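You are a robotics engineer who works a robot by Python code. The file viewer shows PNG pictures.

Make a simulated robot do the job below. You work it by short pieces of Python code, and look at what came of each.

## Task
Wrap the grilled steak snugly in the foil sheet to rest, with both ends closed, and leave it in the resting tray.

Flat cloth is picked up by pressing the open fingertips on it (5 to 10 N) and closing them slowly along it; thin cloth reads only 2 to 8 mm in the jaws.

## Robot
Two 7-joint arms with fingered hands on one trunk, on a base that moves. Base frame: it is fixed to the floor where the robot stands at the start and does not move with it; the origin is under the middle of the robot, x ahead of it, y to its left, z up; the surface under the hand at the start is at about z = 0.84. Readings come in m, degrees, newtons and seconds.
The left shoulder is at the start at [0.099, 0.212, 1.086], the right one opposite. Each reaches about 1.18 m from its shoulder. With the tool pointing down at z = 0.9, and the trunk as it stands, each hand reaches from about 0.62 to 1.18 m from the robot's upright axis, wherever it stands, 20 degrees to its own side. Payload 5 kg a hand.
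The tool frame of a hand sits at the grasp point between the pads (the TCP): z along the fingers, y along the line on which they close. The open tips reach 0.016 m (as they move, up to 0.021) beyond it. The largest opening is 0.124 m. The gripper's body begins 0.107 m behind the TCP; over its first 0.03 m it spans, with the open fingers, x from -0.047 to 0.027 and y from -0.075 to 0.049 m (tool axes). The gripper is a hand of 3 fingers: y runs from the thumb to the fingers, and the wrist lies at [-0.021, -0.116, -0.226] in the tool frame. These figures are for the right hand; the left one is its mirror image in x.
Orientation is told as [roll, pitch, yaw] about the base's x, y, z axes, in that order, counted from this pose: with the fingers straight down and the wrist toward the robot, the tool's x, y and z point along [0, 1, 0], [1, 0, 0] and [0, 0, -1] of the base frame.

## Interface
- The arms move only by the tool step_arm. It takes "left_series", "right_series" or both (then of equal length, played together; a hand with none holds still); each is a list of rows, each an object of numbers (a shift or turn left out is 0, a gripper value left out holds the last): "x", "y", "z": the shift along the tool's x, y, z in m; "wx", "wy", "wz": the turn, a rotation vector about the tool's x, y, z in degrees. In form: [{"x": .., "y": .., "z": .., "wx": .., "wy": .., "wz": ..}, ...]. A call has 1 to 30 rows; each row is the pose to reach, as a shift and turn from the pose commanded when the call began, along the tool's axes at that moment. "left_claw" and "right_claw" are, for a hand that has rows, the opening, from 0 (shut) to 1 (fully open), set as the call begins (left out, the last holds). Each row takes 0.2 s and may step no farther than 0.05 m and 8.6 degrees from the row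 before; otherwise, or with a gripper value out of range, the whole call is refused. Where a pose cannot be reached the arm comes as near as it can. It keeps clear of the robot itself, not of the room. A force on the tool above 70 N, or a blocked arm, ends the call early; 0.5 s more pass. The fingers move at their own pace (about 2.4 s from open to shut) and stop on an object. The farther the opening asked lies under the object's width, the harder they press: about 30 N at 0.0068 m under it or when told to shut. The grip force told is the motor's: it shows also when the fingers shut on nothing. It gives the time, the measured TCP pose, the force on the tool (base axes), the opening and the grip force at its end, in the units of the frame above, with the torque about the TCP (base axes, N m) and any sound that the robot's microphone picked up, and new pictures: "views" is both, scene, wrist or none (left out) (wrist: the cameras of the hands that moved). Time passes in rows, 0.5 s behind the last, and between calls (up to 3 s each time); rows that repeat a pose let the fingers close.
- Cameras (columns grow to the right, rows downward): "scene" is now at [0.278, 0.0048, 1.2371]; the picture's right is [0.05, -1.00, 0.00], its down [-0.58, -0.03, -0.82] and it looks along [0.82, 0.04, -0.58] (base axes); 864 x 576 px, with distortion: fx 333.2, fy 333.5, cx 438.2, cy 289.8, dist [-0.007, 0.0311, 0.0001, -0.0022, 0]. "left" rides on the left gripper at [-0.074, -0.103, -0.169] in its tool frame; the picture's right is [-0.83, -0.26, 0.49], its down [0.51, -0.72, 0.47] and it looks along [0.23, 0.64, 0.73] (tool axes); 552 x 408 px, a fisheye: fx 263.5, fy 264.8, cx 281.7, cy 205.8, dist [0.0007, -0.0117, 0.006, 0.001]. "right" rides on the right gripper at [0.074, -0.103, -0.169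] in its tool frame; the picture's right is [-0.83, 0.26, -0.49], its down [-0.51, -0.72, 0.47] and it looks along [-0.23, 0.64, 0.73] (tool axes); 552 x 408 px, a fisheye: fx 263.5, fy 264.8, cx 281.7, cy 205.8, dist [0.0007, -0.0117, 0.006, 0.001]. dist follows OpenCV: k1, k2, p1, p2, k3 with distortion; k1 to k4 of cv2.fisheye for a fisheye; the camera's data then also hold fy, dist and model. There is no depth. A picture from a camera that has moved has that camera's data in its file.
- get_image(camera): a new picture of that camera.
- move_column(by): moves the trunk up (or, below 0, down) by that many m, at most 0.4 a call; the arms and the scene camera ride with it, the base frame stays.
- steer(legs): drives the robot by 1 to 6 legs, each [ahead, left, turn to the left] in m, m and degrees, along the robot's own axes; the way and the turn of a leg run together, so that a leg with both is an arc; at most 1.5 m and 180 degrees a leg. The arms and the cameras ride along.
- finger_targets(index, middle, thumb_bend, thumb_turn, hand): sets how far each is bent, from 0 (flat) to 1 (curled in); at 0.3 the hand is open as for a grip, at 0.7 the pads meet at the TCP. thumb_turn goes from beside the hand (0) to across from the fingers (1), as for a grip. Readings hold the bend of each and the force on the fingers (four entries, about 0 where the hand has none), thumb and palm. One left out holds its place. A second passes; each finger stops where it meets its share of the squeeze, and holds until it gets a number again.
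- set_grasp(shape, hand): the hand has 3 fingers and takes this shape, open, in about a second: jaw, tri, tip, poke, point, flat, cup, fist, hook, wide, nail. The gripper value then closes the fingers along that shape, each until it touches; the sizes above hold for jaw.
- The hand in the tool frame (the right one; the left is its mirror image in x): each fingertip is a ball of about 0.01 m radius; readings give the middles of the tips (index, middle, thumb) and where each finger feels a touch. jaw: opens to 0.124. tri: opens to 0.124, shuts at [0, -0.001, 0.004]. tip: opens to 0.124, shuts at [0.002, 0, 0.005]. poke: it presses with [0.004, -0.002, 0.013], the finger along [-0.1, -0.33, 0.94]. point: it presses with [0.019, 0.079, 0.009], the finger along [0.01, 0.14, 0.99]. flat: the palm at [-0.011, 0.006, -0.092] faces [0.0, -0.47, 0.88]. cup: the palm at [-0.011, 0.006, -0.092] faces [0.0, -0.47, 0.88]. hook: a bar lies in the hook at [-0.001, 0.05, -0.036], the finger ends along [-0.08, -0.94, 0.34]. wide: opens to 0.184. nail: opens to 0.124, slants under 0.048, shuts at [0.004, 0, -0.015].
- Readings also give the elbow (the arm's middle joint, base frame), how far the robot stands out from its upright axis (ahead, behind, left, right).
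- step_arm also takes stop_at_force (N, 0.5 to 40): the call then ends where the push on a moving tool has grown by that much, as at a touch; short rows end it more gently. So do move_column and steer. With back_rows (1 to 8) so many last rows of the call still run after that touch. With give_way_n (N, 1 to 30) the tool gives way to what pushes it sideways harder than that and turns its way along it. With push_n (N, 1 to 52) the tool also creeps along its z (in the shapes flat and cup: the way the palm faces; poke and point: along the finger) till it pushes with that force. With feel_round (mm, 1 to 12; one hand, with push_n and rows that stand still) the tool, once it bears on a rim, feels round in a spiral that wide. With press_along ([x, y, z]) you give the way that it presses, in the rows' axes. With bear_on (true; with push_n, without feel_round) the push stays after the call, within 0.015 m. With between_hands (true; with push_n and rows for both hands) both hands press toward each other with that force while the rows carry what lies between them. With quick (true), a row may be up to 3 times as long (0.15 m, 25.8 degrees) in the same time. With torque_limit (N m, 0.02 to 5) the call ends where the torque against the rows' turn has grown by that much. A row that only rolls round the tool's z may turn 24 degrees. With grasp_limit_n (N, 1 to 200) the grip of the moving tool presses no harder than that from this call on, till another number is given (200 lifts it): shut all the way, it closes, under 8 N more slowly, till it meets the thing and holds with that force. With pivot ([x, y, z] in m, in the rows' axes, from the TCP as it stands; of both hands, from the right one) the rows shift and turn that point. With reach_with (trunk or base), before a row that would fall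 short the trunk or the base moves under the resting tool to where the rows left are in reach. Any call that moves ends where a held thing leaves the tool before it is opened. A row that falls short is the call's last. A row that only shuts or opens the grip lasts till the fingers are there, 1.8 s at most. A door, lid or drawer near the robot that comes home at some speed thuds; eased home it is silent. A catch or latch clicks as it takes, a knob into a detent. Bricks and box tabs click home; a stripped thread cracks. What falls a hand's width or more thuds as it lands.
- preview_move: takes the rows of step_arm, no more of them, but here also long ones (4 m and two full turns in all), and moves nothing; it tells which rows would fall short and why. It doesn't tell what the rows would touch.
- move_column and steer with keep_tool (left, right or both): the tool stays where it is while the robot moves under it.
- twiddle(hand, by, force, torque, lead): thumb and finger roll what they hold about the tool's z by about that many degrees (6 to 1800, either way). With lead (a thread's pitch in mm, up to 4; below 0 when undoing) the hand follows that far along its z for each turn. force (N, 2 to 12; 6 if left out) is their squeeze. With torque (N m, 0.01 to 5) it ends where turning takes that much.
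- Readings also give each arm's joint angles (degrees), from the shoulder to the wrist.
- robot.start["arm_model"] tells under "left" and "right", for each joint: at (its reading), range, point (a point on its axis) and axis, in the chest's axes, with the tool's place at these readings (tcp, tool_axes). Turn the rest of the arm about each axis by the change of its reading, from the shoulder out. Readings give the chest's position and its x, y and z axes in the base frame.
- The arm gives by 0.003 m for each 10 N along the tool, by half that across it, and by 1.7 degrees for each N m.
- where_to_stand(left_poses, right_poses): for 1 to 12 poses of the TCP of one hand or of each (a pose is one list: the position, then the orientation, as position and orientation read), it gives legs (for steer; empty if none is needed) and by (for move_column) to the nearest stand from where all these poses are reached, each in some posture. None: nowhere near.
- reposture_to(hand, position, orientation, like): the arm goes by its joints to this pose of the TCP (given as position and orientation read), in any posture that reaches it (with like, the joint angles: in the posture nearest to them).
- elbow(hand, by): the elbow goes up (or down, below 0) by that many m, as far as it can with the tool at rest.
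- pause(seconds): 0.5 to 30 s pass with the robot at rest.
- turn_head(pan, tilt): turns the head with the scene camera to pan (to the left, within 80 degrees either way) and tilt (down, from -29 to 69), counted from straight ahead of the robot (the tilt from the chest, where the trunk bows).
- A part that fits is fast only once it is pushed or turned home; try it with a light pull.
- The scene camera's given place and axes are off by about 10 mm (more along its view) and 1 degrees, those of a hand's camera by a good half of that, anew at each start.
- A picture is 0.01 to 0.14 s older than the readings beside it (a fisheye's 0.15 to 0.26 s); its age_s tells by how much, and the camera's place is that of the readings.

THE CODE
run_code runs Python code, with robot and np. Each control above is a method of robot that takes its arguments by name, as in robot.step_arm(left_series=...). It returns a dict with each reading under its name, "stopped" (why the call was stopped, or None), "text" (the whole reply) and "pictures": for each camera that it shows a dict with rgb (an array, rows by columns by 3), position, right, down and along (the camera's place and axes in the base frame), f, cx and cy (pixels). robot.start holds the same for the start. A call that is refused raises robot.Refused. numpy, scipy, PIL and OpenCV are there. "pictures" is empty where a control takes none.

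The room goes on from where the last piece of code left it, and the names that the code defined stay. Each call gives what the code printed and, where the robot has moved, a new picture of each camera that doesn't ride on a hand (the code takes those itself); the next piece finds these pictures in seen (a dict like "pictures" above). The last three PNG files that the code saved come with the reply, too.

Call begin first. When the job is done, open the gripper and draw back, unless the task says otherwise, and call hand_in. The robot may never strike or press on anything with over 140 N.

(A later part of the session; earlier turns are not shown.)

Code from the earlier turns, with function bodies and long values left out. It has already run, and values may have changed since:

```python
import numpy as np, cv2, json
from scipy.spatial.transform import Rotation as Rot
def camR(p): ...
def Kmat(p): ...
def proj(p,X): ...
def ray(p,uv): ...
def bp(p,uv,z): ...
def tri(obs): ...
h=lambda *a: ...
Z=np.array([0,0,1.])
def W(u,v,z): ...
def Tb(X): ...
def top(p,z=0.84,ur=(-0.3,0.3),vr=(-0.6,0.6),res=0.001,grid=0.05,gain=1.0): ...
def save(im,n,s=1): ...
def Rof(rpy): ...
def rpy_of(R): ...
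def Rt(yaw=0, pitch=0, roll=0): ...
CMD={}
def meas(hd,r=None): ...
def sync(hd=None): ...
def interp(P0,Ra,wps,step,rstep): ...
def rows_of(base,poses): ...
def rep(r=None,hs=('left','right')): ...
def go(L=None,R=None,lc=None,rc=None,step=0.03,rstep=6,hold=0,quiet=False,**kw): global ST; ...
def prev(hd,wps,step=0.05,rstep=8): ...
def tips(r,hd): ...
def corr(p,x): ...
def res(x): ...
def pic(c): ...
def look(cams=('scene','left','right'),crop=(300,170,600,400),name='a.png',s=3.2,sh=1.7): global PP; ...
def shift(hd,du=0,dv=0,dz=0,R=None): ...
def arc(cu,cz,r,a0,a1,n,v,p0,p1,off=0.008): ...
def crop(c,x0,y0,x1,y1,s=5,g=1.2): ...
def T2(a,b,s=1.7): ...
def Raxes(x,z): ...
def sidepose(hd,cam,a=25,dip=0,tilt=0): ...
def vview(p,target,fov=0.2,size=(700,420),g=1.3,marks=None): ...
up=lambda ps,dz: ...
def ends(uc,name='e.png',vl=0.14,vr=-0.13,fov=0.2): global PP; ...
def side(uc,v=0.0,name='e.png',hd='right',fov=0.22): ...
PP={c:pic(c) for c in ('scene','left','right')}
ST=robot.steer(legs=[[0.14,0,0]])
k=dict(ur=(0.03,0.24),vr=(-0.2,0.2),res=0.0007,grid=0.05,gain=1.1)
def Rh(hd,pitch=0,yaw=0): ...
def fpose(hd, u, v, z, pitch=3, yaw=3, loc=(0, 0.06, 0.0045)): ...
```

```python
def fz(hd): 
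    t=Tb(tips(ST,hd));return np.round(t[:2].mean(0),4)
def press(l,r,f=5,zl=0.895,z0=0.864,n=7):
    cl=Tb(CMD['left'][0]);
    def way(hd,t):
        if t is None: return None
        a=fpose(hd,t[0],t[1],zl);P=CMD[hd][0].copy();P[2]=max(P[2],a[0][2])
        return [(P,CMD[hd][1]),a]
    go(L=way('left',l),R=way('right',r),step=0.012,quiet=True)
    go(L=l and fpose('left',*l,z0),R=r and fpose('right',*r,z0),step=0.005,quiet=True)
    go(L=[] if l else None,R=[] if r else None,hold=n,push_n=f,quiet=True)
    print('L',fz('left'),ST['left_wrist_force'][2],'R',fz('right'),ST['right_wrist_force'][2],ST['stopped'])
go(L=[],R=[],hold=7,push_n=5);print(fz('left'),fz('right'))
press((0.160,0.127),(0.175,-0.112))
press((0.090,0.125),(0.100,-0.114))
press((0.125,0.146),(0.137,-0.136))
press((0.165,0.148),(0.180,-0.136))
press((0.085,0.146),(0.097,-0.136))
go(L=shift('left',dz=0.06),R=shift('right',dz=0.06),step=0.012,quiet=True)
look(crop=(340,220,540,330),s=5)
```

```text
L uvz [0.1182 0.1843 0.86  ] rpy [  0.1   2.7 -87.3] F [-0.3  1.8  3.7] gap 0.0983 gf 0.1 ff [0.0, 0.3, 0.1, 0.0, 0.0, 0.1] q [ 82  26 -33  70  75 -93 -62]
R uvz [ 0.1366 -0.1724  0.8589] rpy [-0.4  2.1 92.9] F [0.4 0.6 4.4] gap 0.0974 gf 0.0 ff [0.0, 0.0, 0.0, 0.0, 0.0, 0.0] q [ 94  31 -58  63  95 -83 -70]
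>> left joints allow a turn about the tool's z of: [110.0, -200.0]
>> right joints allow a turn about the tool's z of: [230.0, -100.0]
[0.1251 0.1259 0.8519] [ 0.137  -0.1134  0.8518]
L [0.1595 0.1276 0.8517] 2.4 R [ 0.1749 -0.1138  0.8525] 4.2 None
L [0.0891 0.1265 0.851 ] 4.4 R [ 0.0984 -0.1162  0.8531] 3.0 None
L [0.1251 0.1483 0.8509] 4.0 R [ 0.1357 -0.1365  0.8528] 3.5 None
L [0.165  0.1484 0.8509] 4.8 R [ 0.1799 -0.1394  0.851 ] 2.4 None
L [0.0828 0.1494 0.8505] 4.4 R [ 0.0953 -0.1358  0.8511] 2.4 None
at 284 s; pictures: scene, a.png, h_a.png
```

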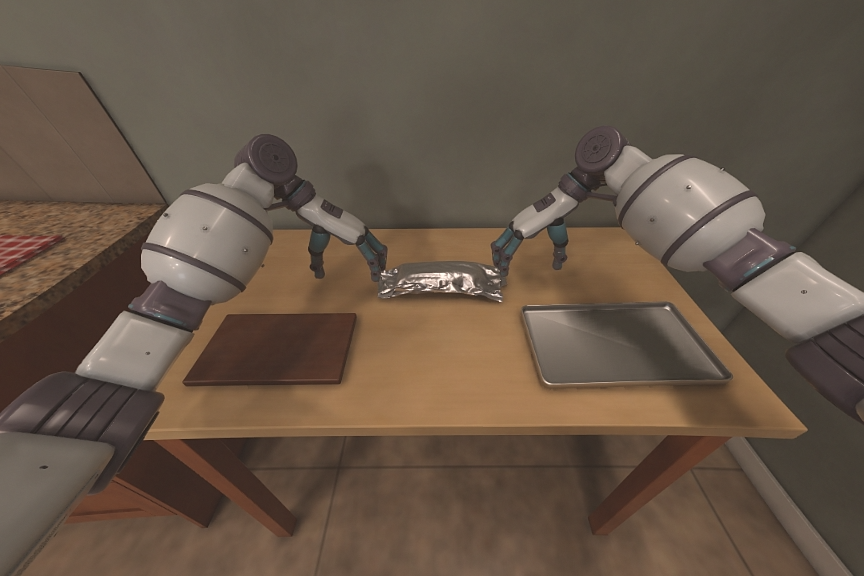

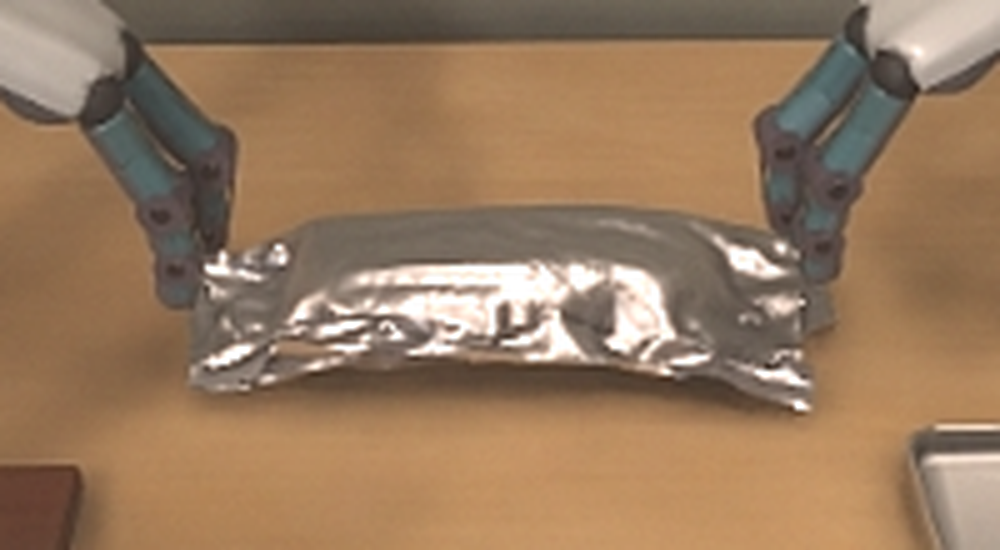

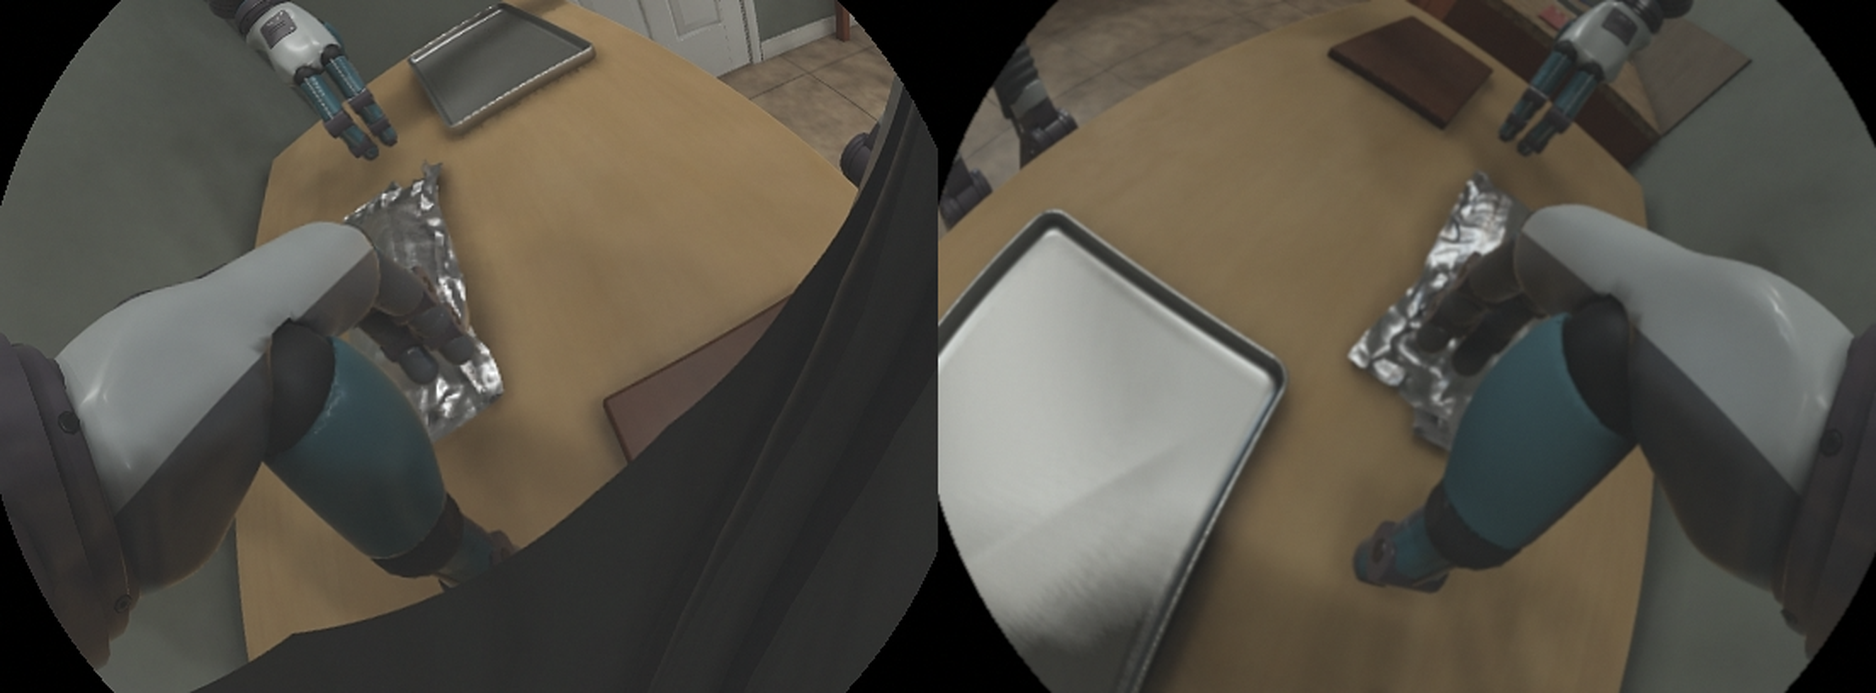

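```python
rep();print(ST['left_elbow'],ST['right_elbow'])
ST=robot.elbow(hand='left',by=0.10);rep();print(ST['left_elbow'])
def gosides(uc=0.13,a=35,dv=0.32,z=0.905):
    pR=sidepose('right',W(uc,-dv,z),a,12,8);pL=sidepose('left',W(uc-0.01,dv+0.01,z),a,12,8)
    lift=lambda hd:(np.r_[CMD[hd][0][:2],max(1.02,CMD[hd][0][2])],CMD[hd][1])
    go(L=lift('left'),R=lift('right'),quiet=True)
    go(L=up(pL,0.09),R=up(pR,0.09),lc=0.2,rc=0.2,quiet=True)
    go(L=pL,R=pR,step=0.015,hold=3)
    print(ST['left_elbow'],ST['right_elbow'])
pR=sidepose('right',W(0.13,-0.32,0.905),35,12,8);print(Tb(pR[0]))
gosides()
ends(0.13,fov=0.18)
save(crop('scene',340,220,540,330,5,1.25),'a.png')
```

```text
L uvz [0.077  0.2076 0.9166] rpy [ -0.1   3.4 -87.4] F [ 0.5 -0.  -0.1] gap 0.0984 gf 0.1 ff [0.0, 0.0, 0.0, 0.0, 0.0, 0.0] q [  80   29  -28   80   76 -100  -56]
R uvz [ 0.0959 -0.1951  0.9177] rpy [ 0.2  3.5 93.2] F [-0.  -0.1 -0.3] gap 0.0972 gf 0.0 ff [0.1, 0.0, 0.0, 0.1, 0.0, 0.1] q [ 93  37 -53  74  94 -88 -62]
>> left joints allow a turn about the tool's z of: [120.0, -130.0]
>> right joints allow a turn about the tool's z of: [220.0, -110.0]
[0.4612, 0.3978, 0.9799] [0.7426, -0.4637, 1.0655]
L uvz [0.0773 0.207  0.9177] rpy [ -0.1   3.5 -87.4] F [-0.4  0.   0.6] gap 0.0984 gf 0.0 ff [0.0, 0.0, 0.0, 0.1, 0.0, 0.0] q [ 93  40 -56  80  95 -83 -55]
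R uvz [ 0.096  -0.195   0.9176] rpy [ 0.2  3.5 93.2] F [-0.5 -0.8  0.5] gap 0.0972 gf 0.2 ff [0.0, 0.0, 0.0, 0.1, 0.0, 0.0] q [ 93  37 -53  74  94 -88 -62]
[0.4411, 0.4658, 1.0665]
[ 0.2277 -0.1396  0.9556]
L uvz [0.2192 0.1501 0.9526] rpy [  77.4   -7.5 -123.2] F [-0.3  0.9  0.9] gap 0.0261 gf 0.0 ff [0.0, 0.0, 0.0, 0.0, 0.0, 0.1] q [  73   28  -26   69  116  -63 -149]
R uvz [ 0.2289 -0.1393  0.9519] rpy [-77.8  -7.4 123.4] F [-0.4  0.  -0.3] gap 0.0263 gf 0.0 ff [0.1, 0.0, 0.0, 0.1, 0.0, 0.0] q [  73   27  -24   67  114  -65 -150]
>> left joints allow a turn about the tool's z of: [260.0, -170.0]
>> right joints allow a turn about the tool's z of: [170.0, -260.0]
[0.4369, 0.3868, 0.937] [0.6845, -0.4131, 0.9358]
at 293 s; pictures: scene, e.png, a.png
```

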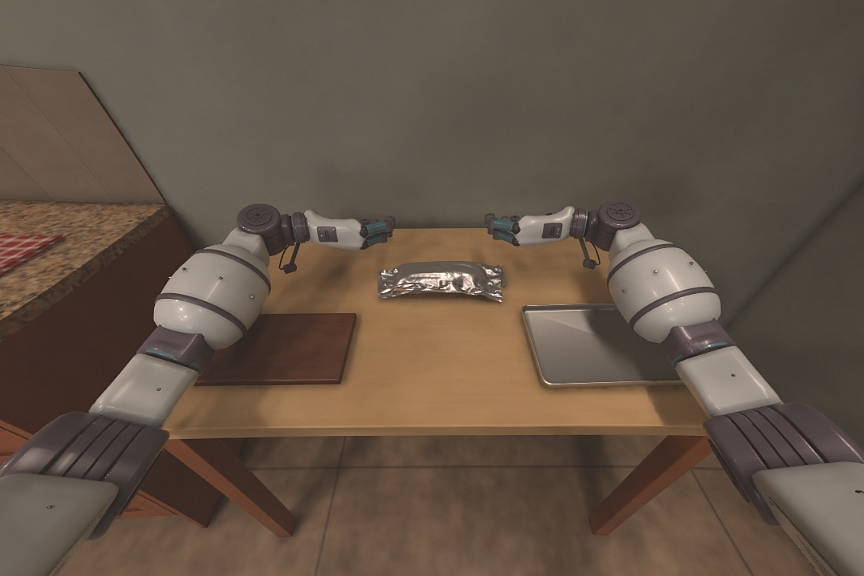

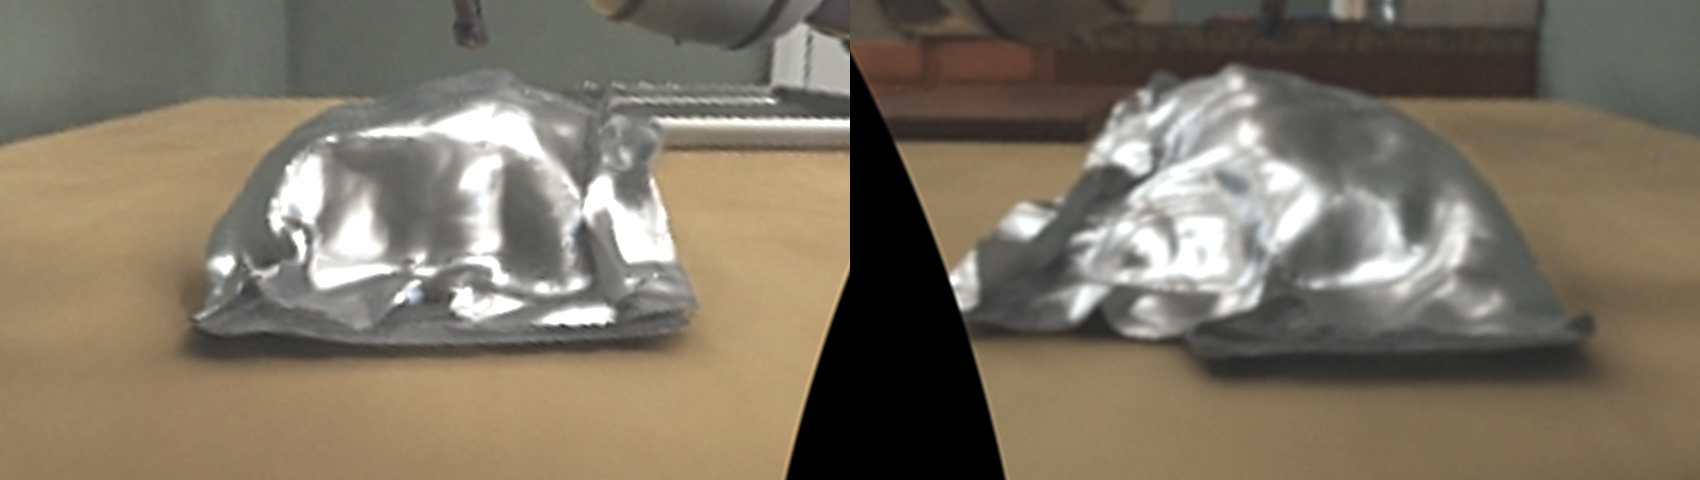

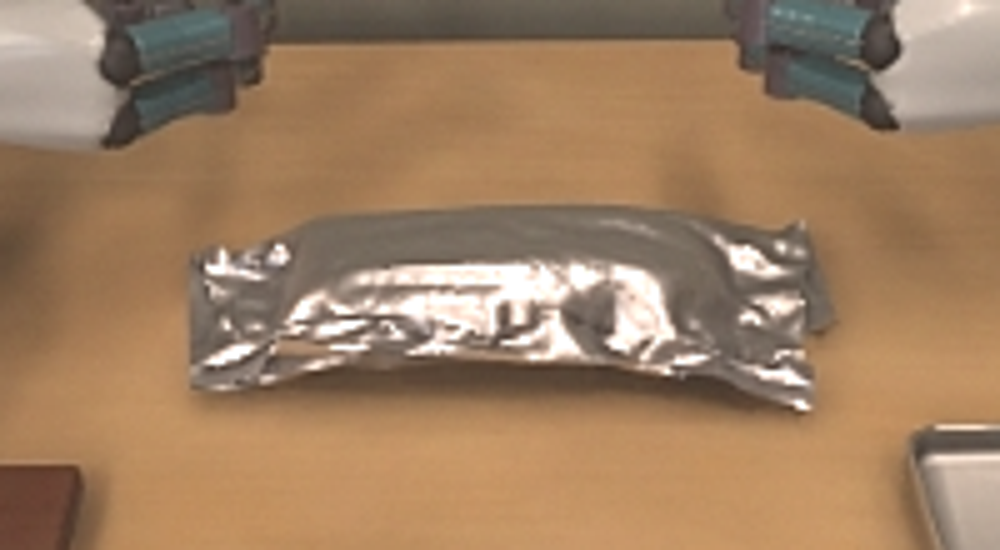

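```python
k=dict(ur=(0.04,0.22),vr=(-0.2,0.2),res=0.0004,grid=0.02,gain=1.1)
save(top(PP['scene'],z=0.849,**k),'t.png')
def vray(p,target,xy,fov,size):
    d=target-p['position'];d=d/np.linalg.norm(d)
    rt=np.cross(d,Z);rt/=np.linalg.norm(rt);dn=np.cross(d,rt);sc=fov/size[0]
    return proj(p,target+(xy[0]-size[0]/2)*sc*rt+(xy[1]-size[1]/2)*sc*dn)[0]
def T3(hd,xy,sxy,uc=0.13,fov=0.18):
    tg=W(uc,0.14 if hd=='left' else -0.13,0.86)
    if hd=='right': xy=(xy[0]-850,xy[1])
    X,e=tri([(PP[hd],vray(PP[hd],tg,xy,fov,(850,480))),(PP['scene'],np.array([340+sxy[0]/5-0.4,220+sxy[1]/5-0.4]))])
    return Tb(X),e
print(T3('left',(196,320),(190,254)),T3('left',(690,322),(190,386)))
print(T3('right',(1593,322),(803,222)),T3('right',(1200,350),(836,325)))
```

```text
(array([0.1719, 0.1648, 0.8488]), [array([ 0.7, -1. ]), array([-0. , -0.3])]) (array([0.0761, 0.1521, 0.8461]), [array([ 0.4, -0.7]), array([ 0.1, -0.2])])
(array([ 0.1924, -0.1492,  0.8495]), [array([0.9, 1.1]), array([0. , 0.4])]) (array([ 0.1169, -0.1553,  0.845 ]), [array([0.6, 0.8]), array([0.1, 0.3])])
at 293 s; pictures: t.png
```

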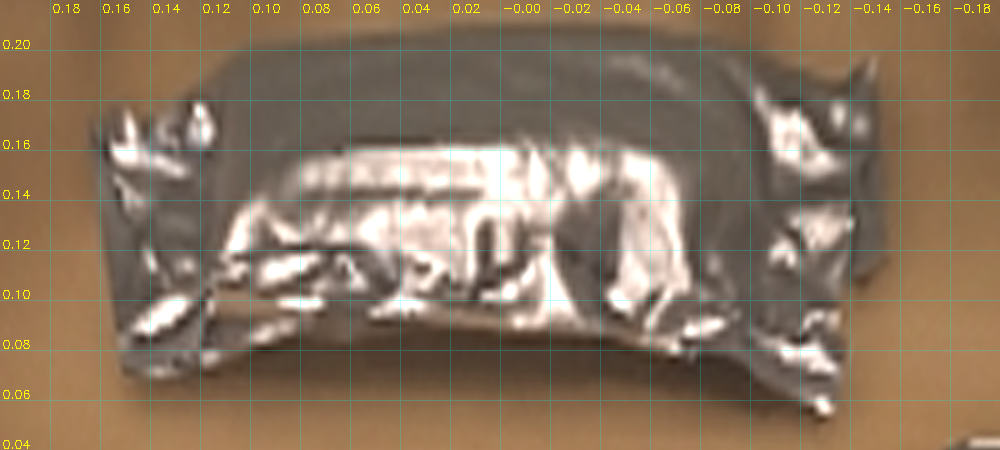

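```python
go(L=up(CMD['left'],0.1),R=up(CMD['right'],0.1),quiet=True)
go(L=(W(0.125,0.32,1.0),Rh('left',18,5)),R=(W(0.145,-0.32,1.0),Rh('right',18,3)),hold=1)
ST=robot.set_grasp(shape='flat',hand='left');ST=robot.set_grasp(shape='flat',hand='right')
ST=robot.pause(seconds=1)
print(ST['left_fingertips'],ST['right_fingertips']);print(Tb(tips(ST,'left')),Tb(tips(ST,'right')));print(ST['left_elbow'],ST['right_elbow'])
```

```text
L uvz [0.1259 0.3185 0.9974] rpy [ -0.3  18.6 -85.1] F [-0.4  0.  -0.9] gap 0.0261 gf 0.1 ff [0.0, 0.1, 0.1, 0.1, 0.0, 0.0] q [104  39 -58  67  87 -97 -59]
R uvz [ 0.1471 -0.3192  0.9991] rpy [ 0.1 18.  93.4] F [ 0.5 -0.6 -0.3] gap 0.0263 gf 0.0 ff [0.1, 0.0, 0.0, 0.0, 0.1, 0.0] q [ 105   36  -57   60   86 -100  -71]
>> left joints allow a turn about the tool's z of: [100.0, -230.0]
>> right joints allow a turn about the tool's z of: [150.0, -90.0]
[[-0.0165, 0.118, -0.0307], [0.0148, 0.1309, -0.0236], [-0.0545, 0.068, -0.0579]] [[0.0169, 0.1183, -0.0304], [-0.0152, 0.1309, -0.0247], [0.0511, 0.0696, -0.0573]]
[[0.1201 0.196  0.989 ]
 [0.1521 0.1888 0.978 ]
 [0.0791 0.2313 1.031 ]] [[ 0.123  -0.1985  0.9915]
 [ 0.1545 -0.1864  0.9821]
 [ 0.0912 -0.2385  1.0322]]
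[0.4774, 0.4649, 1.1386] [0.7668, -0.4427, 1.1447]
at 301 s; pictures: scene
```

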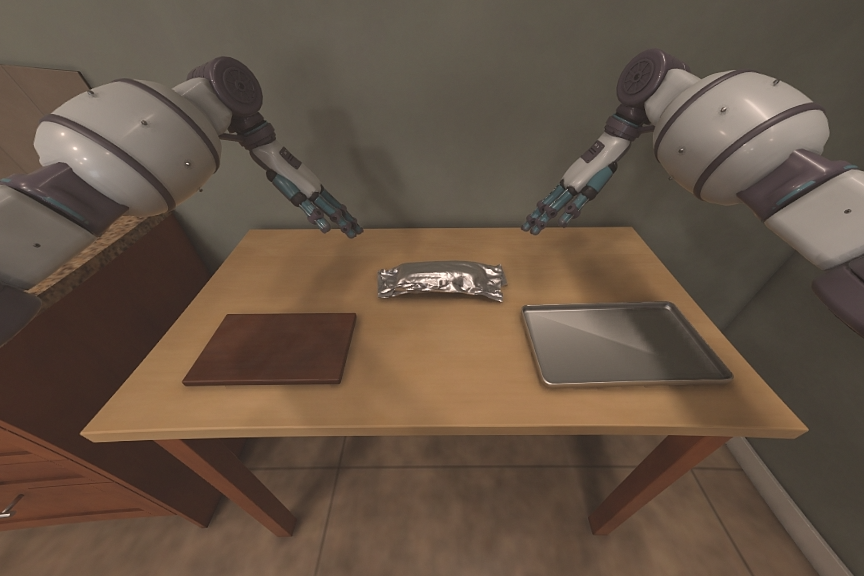

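```python
from scipy.optimize import brentq
FT={hd:np.array(ST[hd+'_fingertips']) for hd in ('left','right')}
NP=np.array([0,-0.47,0.88]);NP/=np.linalg.norm(NP)
def Rflat(hd,pitch,yaw):
    f=lambda a:((Rh(hd,pitch,yaw)@Rot.from_rotvec(NP*a).as_matrix())@(FT[hd][0]-FT[hd][1]))[2]
    a=brentq(f,-0.9,0.9)
    return Rh(hd,pitch,yaw)@Rot.from_rotvec(NP*a).as_matrix()
END={'left':dict(p=(0.127,0.106),yaw=6,s=1),'right':dict(p=(0.143,-0.093),yaw=4,s=-1)}
OFF={'left':0.,'right':0.}
def epose(hd,d,z,w=0,pitch=14):
    e=END[hd];y=np.radians(e['yaw']);out=e['s']*np.array([-np.sin(y),np.cos(y)]);al=np.array([np.cos(y),np.sin(y)])
    q=np.array(e['p'])+d*out+w*al;Rr=Rflat(hd,pitch,e['yaw'])
    return (W(q[0],q[1],z+OFF[hd])-Rr@FT[hd][:2].mean(0),Rr)
for hd in END:
    ps=epose(hd,0.078,0.851);print(Tb(ps[0]+FT[hd]@ps[1].T));prev(hd,ps)
go(L=epose('left',0.074,0.93),R=epose('right',0.082,0.93),step=0.02,hold=1)
go(L=epose('left',0.074,0.865),R=epose('right',0.082,0.865),step=0.008,hold=2)
for hd,d in (('left',0.074),('right',0.082)):
    go(**{hd[0].upper():epose(hd,d,0.844)},step=0.0015,stop_at_force=2.5)
    print(Tb(tips(ST,hd)))
look(crop=(320,220,560,330),s=5)
```

```text
[[0.1017 0.1816 0.851 ]
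 [0.136  0.1855 0.851 ]
 [0.0405 0.201  0.8748]]
every row is in reach
left fingertips at the last pose, as now bent (base frame): [[0.916, 0.273, 0.848], [0.948, 0.286, 0.849], [0.852, 0.273, 0.873]]
[[ 0.1311 -0.1727  0.851 ]
 [ 0.1658 -0.1689  0.851 ]
 [ 0.0809 -0.2048  0.8778]]
every row is in reach
right fingertips at the last pose, as now bent (base frame): [[1.048, -0.059, 0.849], [1.079, -0.045, 0.848], [1.008, -0.104, 0.877]]
L uvz [0.0669 0.2942 0.9265] rpy [ 17.   11.2 -61.2] F [ 0.2  0.2 -0.7] gap 0.1189 gf 0.0 ff [0.0, 0.0, 0.0, 0.0, 0.0, 0.0] q [ 89  53 -56  99  71 -72 -29]
R uvz [ 0.1231 -0.2989  0.9269] rpy [-14.6  11.9  74.8] F [-0.2  0.4  0.1] gap 0.1191 gf 0.1 ff [0.0, 0.1, 0.1, 0.0, 0.0, 0.0] q [ 91  46 -52  84  79 -77 -52]
>> left joints allow a turn about the tool's z of: [160.0, -110.0]
>> right joints allow a turn about the tool's z of: [140.0, -130.0]
L uvz [0.0661 0.2949 0.8602] rpy [ 17.   11.2 -61.2] F [-0.3  0.3  0.3] gap 0.1189 gf 0.1 ff [0.1, 0.0, 0.0, 0.0, 0.0, 0.0] q [ 86  53 -58  97  69 -66 -30]
R uvz [ 0.1244 -0.2995  0.8607] rpy [-14.6  11.9  74.8] F [-0.7  0.6  0.7] gap 0.1191 gf 0.1 ff [0.1, 0.0, 0.0, 0.1, 0.0, 0.0] q [ 87  46 -54  82  78 -72 -54]
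>> left joints allow a turn about the tool's z of: [160.0, -120.0]
>> right joints allow a turn about the tool's z of: [270.0, -130.0]
L uvz [0.0654 0.2953 0.8469] rpy [ 17.1  10.9 -61.2] F [-0.8  0.5  0.7] gap 0.1189 gf 0.1 ff [1.0, 0.0, 0.0, 0.1, 0.0, 0.0] q [ 84  53 -58  97  68 -65 -30]
STOPPED stopped in row 12 (left hand): the force on the tool changed by as much as was asked; the commanded pose now lies on the row's line, as far along as the tool got
>> left joints allow a turn about the tool's z of: [160.0, -210.0]
>> stopped in row 12 (left hand): the force on the tool changed by as much as was asked; the commanded pose now lies on the row's line, as far along as the tool got
[[0.1029 0.1774 0.8488]
 [0.1367 0.1798 0.8498]
 [0.0426 0.1974 0.8734]]
R uvz [ 0.1241 -0.2989  0.8477] rpy [-14.7  11.4  74.7] F [-0.1  0.2  1.3] gap 0.1191 gf 0.1 ff [0.2, 1.1, 0.0, 0.1, 0.0, 0.0] q [ 86  46 -53  82  77 -71 -55]
STOPPED stopped in row 13 (right hand): the force on the tool changed by as much as was asked; the commanded pose now lies on the row's line, as far along as the tool got
>> right joints allow a turn about the tool's z of: [270.0, -130.0]
>> stopped in row 13 (right hand): the force on the tool changed by as much as was asked; the commanded pose now lies on the row's line, as far along as the tool got
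[[ 0.1341 -0.1756  0.8479]
 [ 0.1675 -0.172   0.849 ]
 [ 0.0826 -0.2081  0.8756]]
at 312 s; pictures: scene, a.png, h_a.png
```

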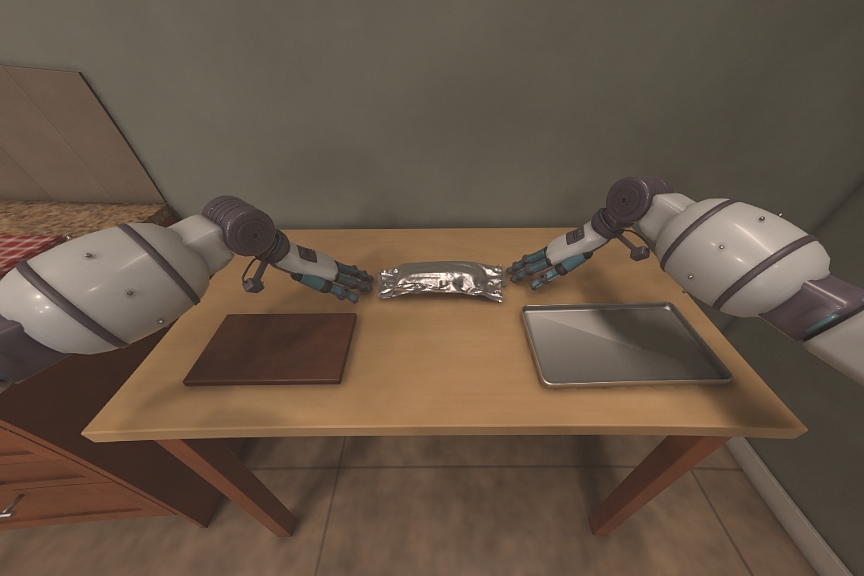

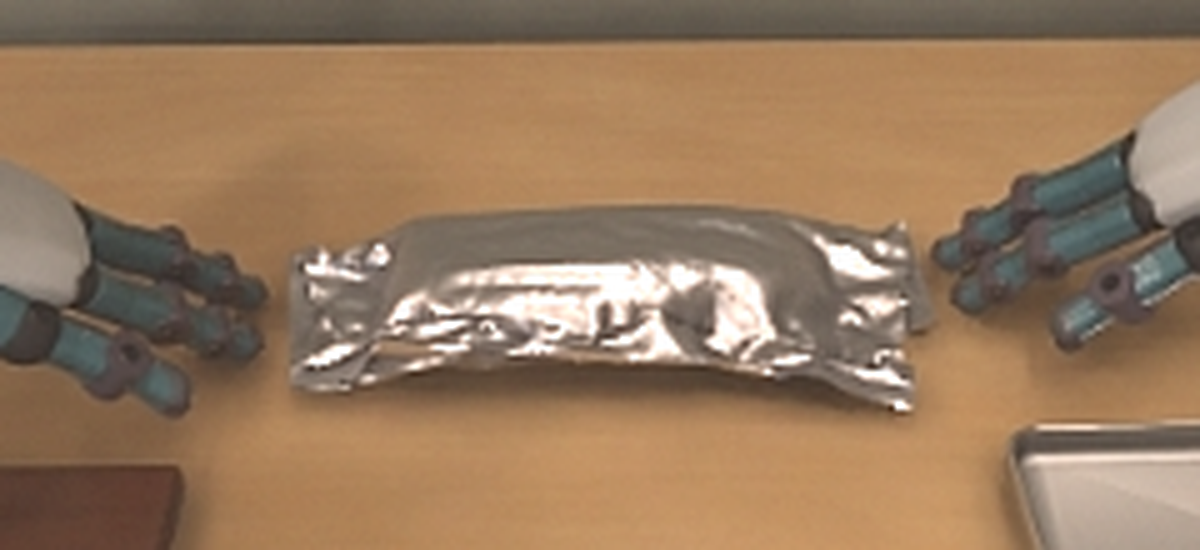

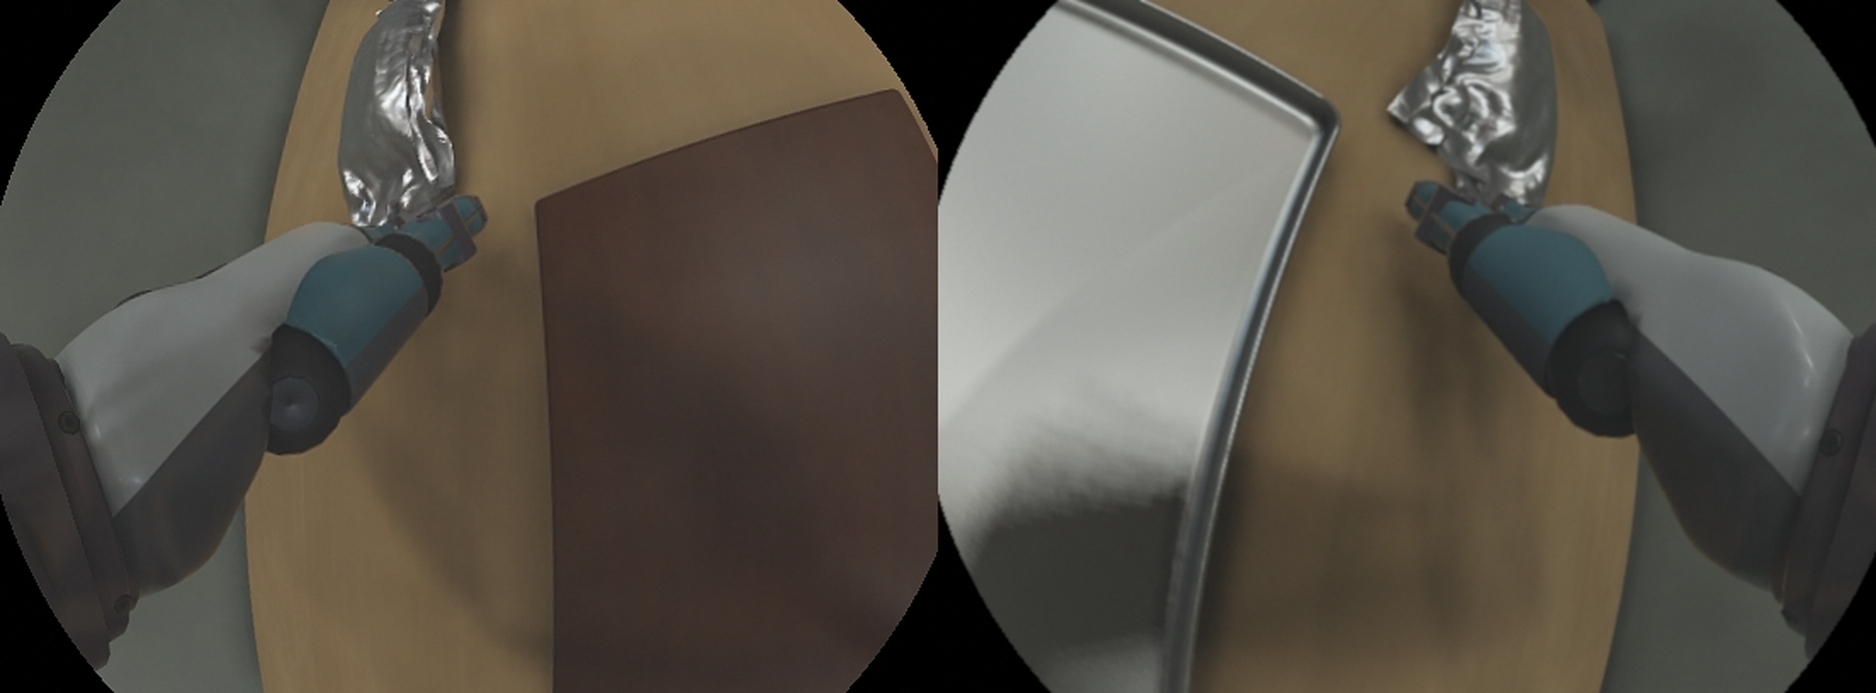

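```python
pl=[(0.074,0.8502),(0.056,0.8502),(0.052,0.857),(0.046,0.864)]
pr=[(0.082,0.8498),(0.064,0.8498),(0.060,0.857),(0.053,0.865)]
go(L=[epose('left',*q) for q in pl],R=[epose('right',*q) for q in pr],step=0.002,hold=2)
print(fz('left'),fz('right'))
look(crop=(340,230,540,330),s=6,cams=('scene',))
```

```text
L uvz [0.0687 0.2685 0.8608] rpy [ 17.1  10.6 -61.4] F [ 1.2 -0.1 -0.4] gap 0.1189 gf 0.1 ff [0.0, 0.1, 0.1, 0.0, 0.0, 0.1] q [ 86  50 -58  98  67 -67 -28]
R uvz [ 0.1207 -0.2708  0.862 ] rpy [-14.6  11.8  74.8] F [ 0.3  0.2 -0.4] gap 0.1191 gf 0.0 ff [0.1, 0.0, 0.0, 0.0, 0.0, 0.0] q [ 87  44 -54  84  76 -73 -51]
>> left joints allow a turn about the tool's z of: [160.0, -120.0]
>> right joints allow a turn about the tool's z of: [270.0, -140.0]
[0.1223 0.1531 0.8632] [ 0.147  -0.1459  0.8623]
at 317 s; pictures: scene, a.png
```

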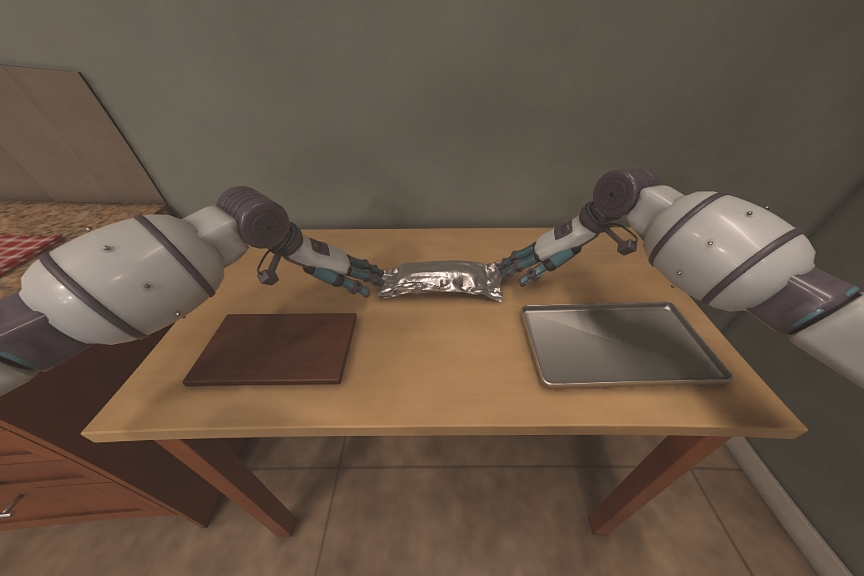

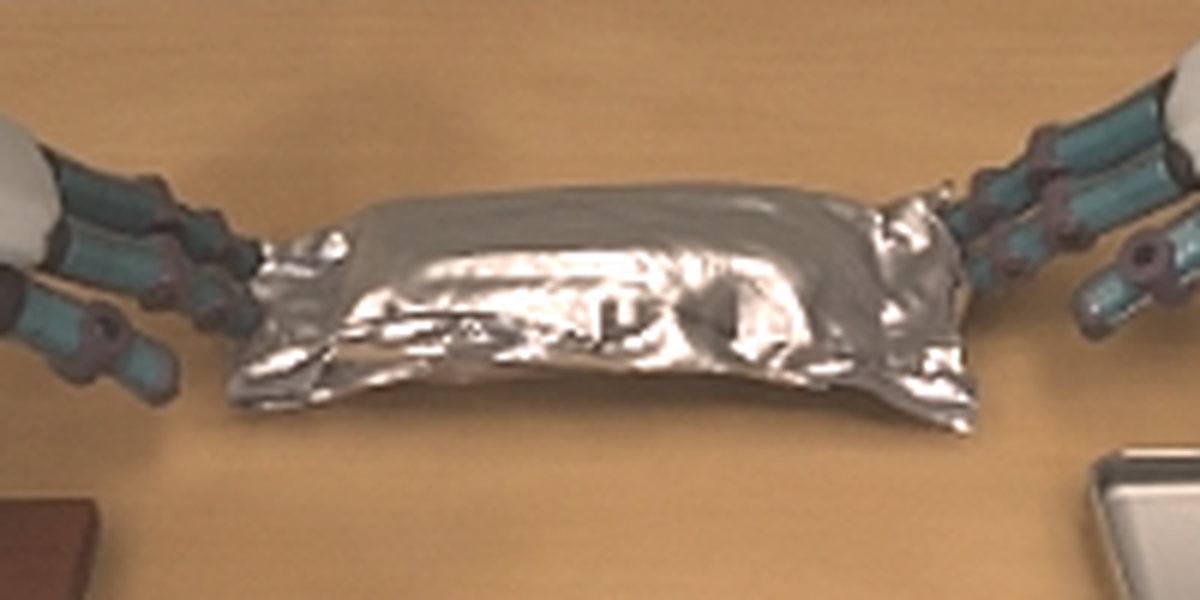

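```python
PP={c:pic(c) for c in ('scene','left','right')}
save(np.vstack([np.hstack([vview(PP['left'],W(0.125,0.14,0.86),0.16,(800,480)),vview(PP['right'],W(0.14,-0.13,0.86),0.16,(800,480))]),
np.hstack([vview(PP['scene'],W(0.125,0.14,0.86),0.16,(800,480)),vview(PP['scene'],W(0.14,-0.13,0.86),0.16,(800,480))])]),'e.png')
```

```text
at 317 s; pictures: e.png
```

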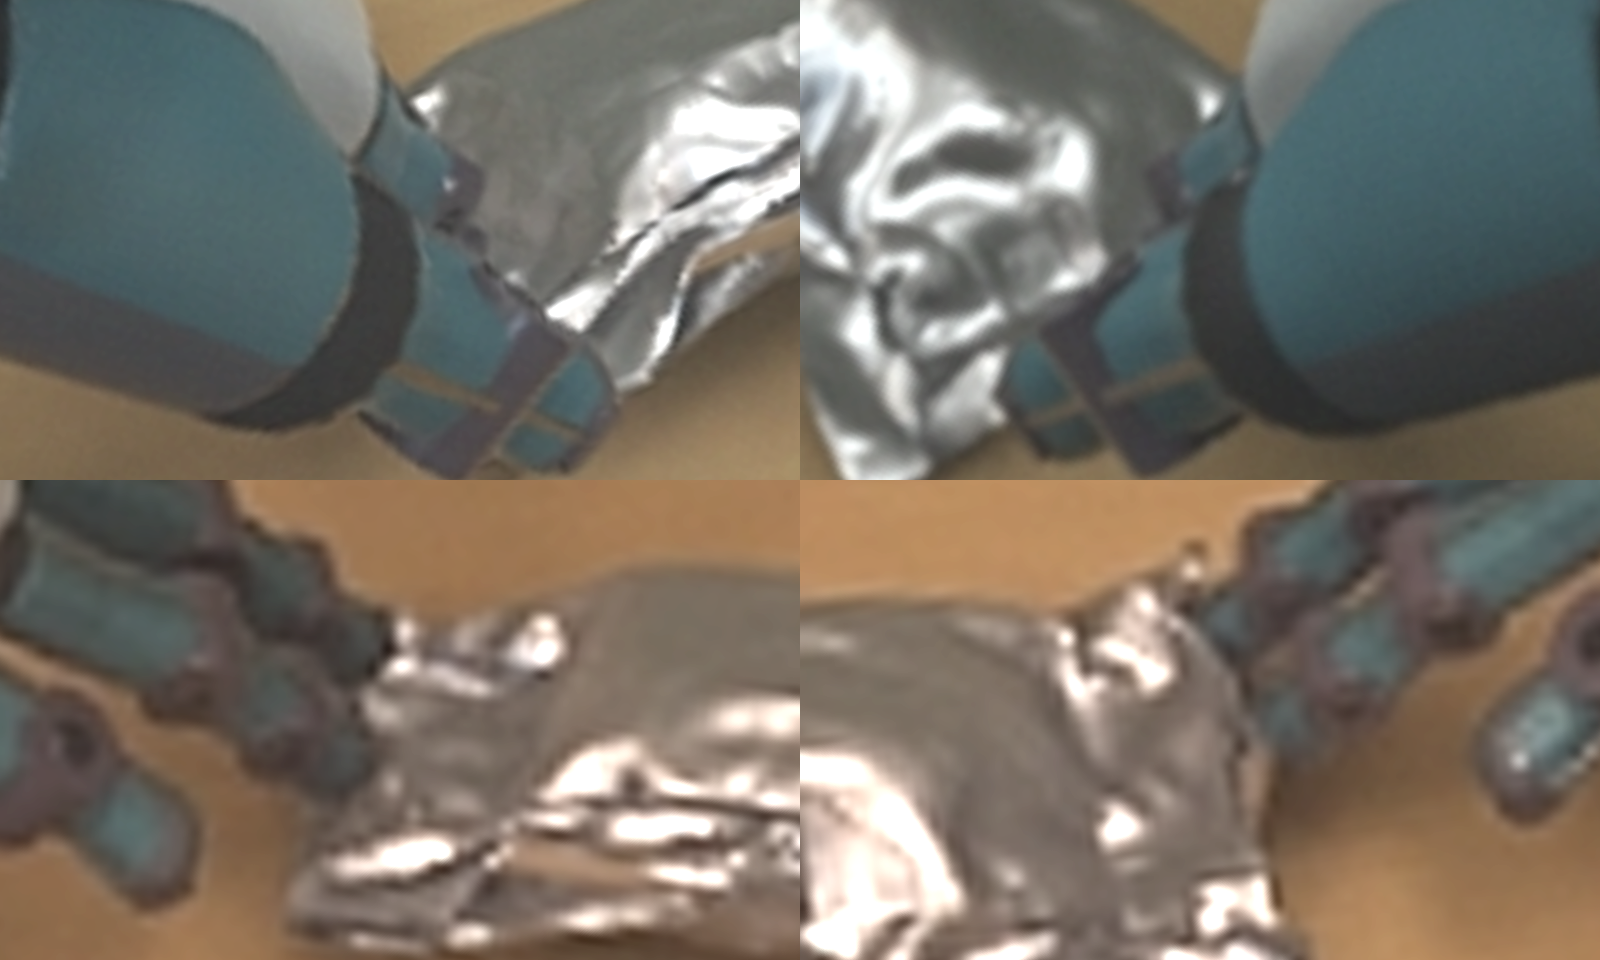

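```python
go(L=[epose('left',0.072,0.864),epose('left',0.072,0.8495)],step=0.004,hold=1)
print(fz('left'))
go(L=[epose('left',0.050,0.8495)],step=0.002,hold=1)
print(fz('left'))
def zs(name='e.png'):
    global PP
    PP={c:pic(c) for c in ('scene','left','right')}
    save(vview(PP['scene'],W(0.135,0.005,0.86),0.40,(1400,560)),name)
zs()
```

```text
L uvz [0.0658 0.2932 0.8475] rpy [ 17.   10.7 -61.4] F [-0.5  1.2  0.2] gap 0.1189 gf 0.2 ff [0.1, 0.0, 0.0, 0.0, 0.0, 0.0] q [ 84  52 -58  97  68 -65 -30]
>> left joints allow a turn about the tool's z of: [160.0, -210.0]
[0.1194 0.1778 0.8497]
L uvz [0.0696 0.27   0.8476] rpy [ 17.   10.7 -61.4] F [ 0.6  0.6 -0.5] gap 0.1189 gf 0.1 ff [0.0, 0.1, 0.0, 0.1, 0.0, 0.0] q [ 84  50 -58  97  66 -66 -29]
>> left joints allow a turn about the tool's z of: [160.0, -120.0]
[0.1232 0.1546 0.8498]
at 322 s; pictures: scene, e.png
```

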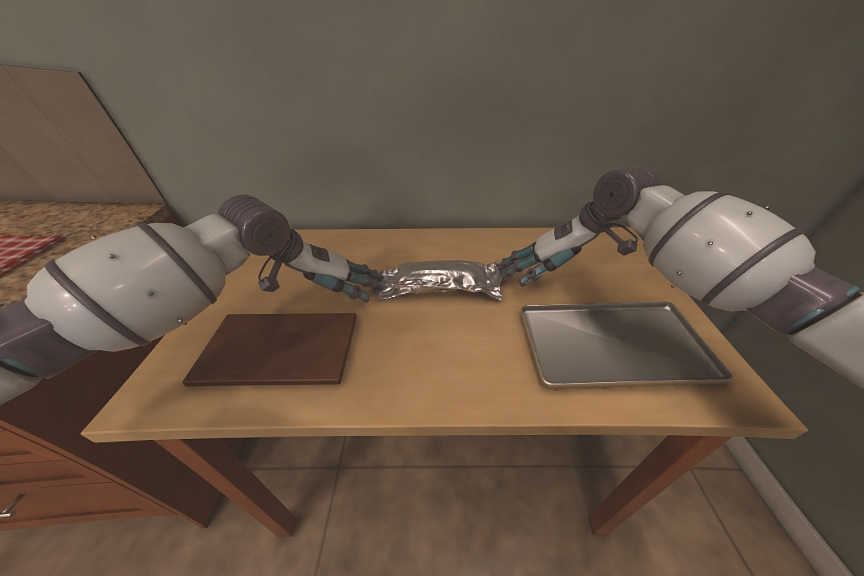

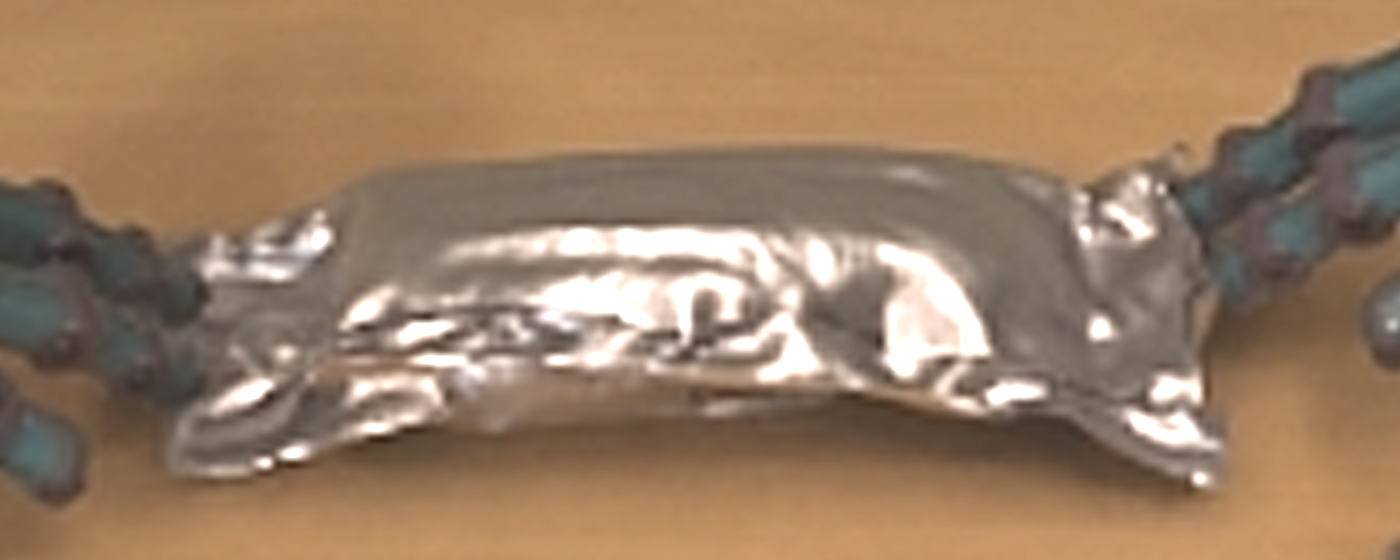

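```python
go(L=[epose('left',0.045,0.852),epose('left',0.040,0.864)],step=0.002,hold=1)
print(fz('left'));zs()
```

```text
L uvz [0.0684 0.2608 0.8612] rpy [ 17.1  10.6 -61.4] F [ 0.6 -0.5  0.6] gap 0.1189 gf 0.0 ff [0.1, 0.0, 0.0, 0.0, 0.0, 0.0] q [ 86  50 -59  98  67 -67 -27]
>> left joints allow a turn about the tool's z of: [160.0, -120.0]
[0.122  0.1454 0.8636]
at 324 s; pictures: scene, e.png
```

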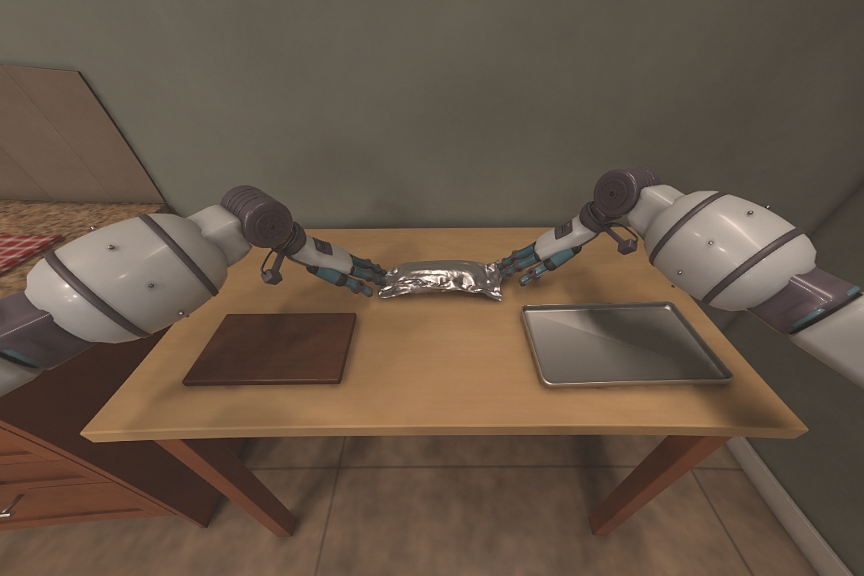

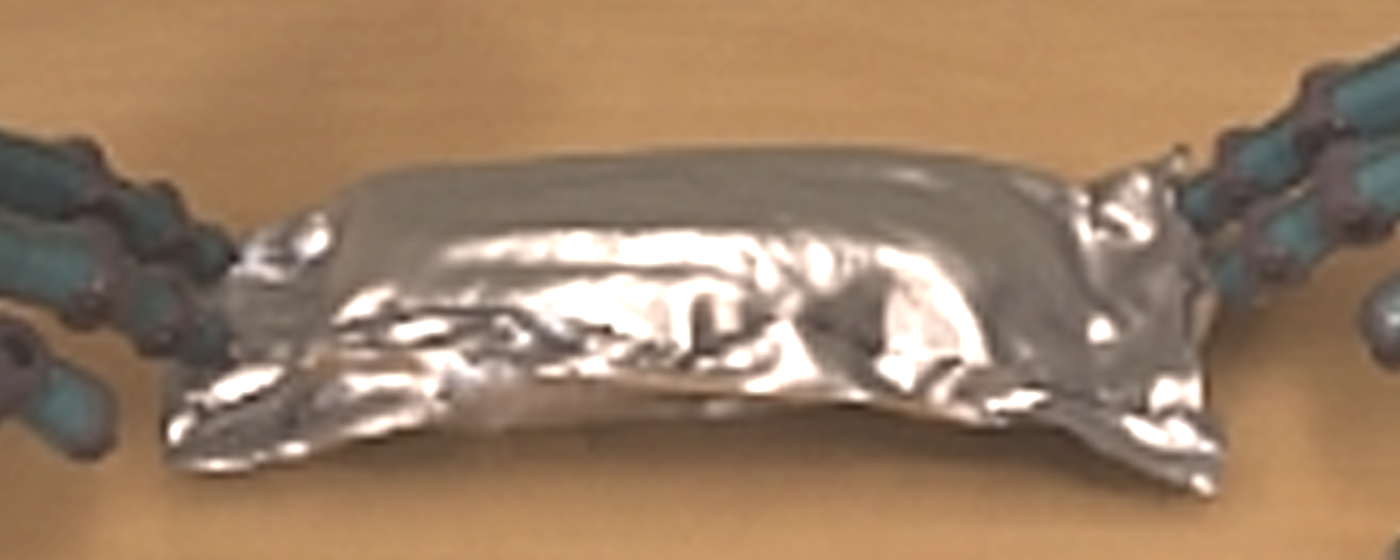

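```python
go(L=[epose('left',0.07,0.862),epose('left',0.07,0.895),epose('left',0.026,0.895,pitch=30)],step=0.006,rstep=3,quiet=True)
go(L=[epose('left',0.022,0.852,pitch=30)],step=0.003,stop_at_force=3)
print(fz('left'))
pr=[(0.043,0.868),(0.032,0.869),(0.024,0.869)]
go(R=[epose('right',*q) for q in pr],step=0.002,hold=1,stop_at_force=4)
print(fz('right'));zs()
```

```text
L uvz [0.0727 0.2394 0.8833] rpy [ 23.9  25.2 -59.2] F [0.3 0.4 0.5] gap 0.1189 gf 0.1 ff [0.0, 0.1, 0.0, 0.0, 0.1, 0.0] q [ 92  43 -65  98  56 -82 -23]
>> left joints allow a turn about the tool's z of: [160.0, -200.0]
[0.126  0.128  0.8526]
R uvz [ 0.1177 -0.2424  0.8675] rpy [-14.7  11.8  74.7] F [ 0.8 -0.8  0.2] gap 0.1191 gf 0.0 ff [0.0, 0.0, 0.0, 0.0, 0.0, 0.1] q [ 87  43 -54  85  74 -73 -48]
>> right joints allow a turn about the tool's z of: [220.0, -140.0]
[ 0.1442 -0.1176  0.8678]
at 336 s; pictures: scene, e.png
```

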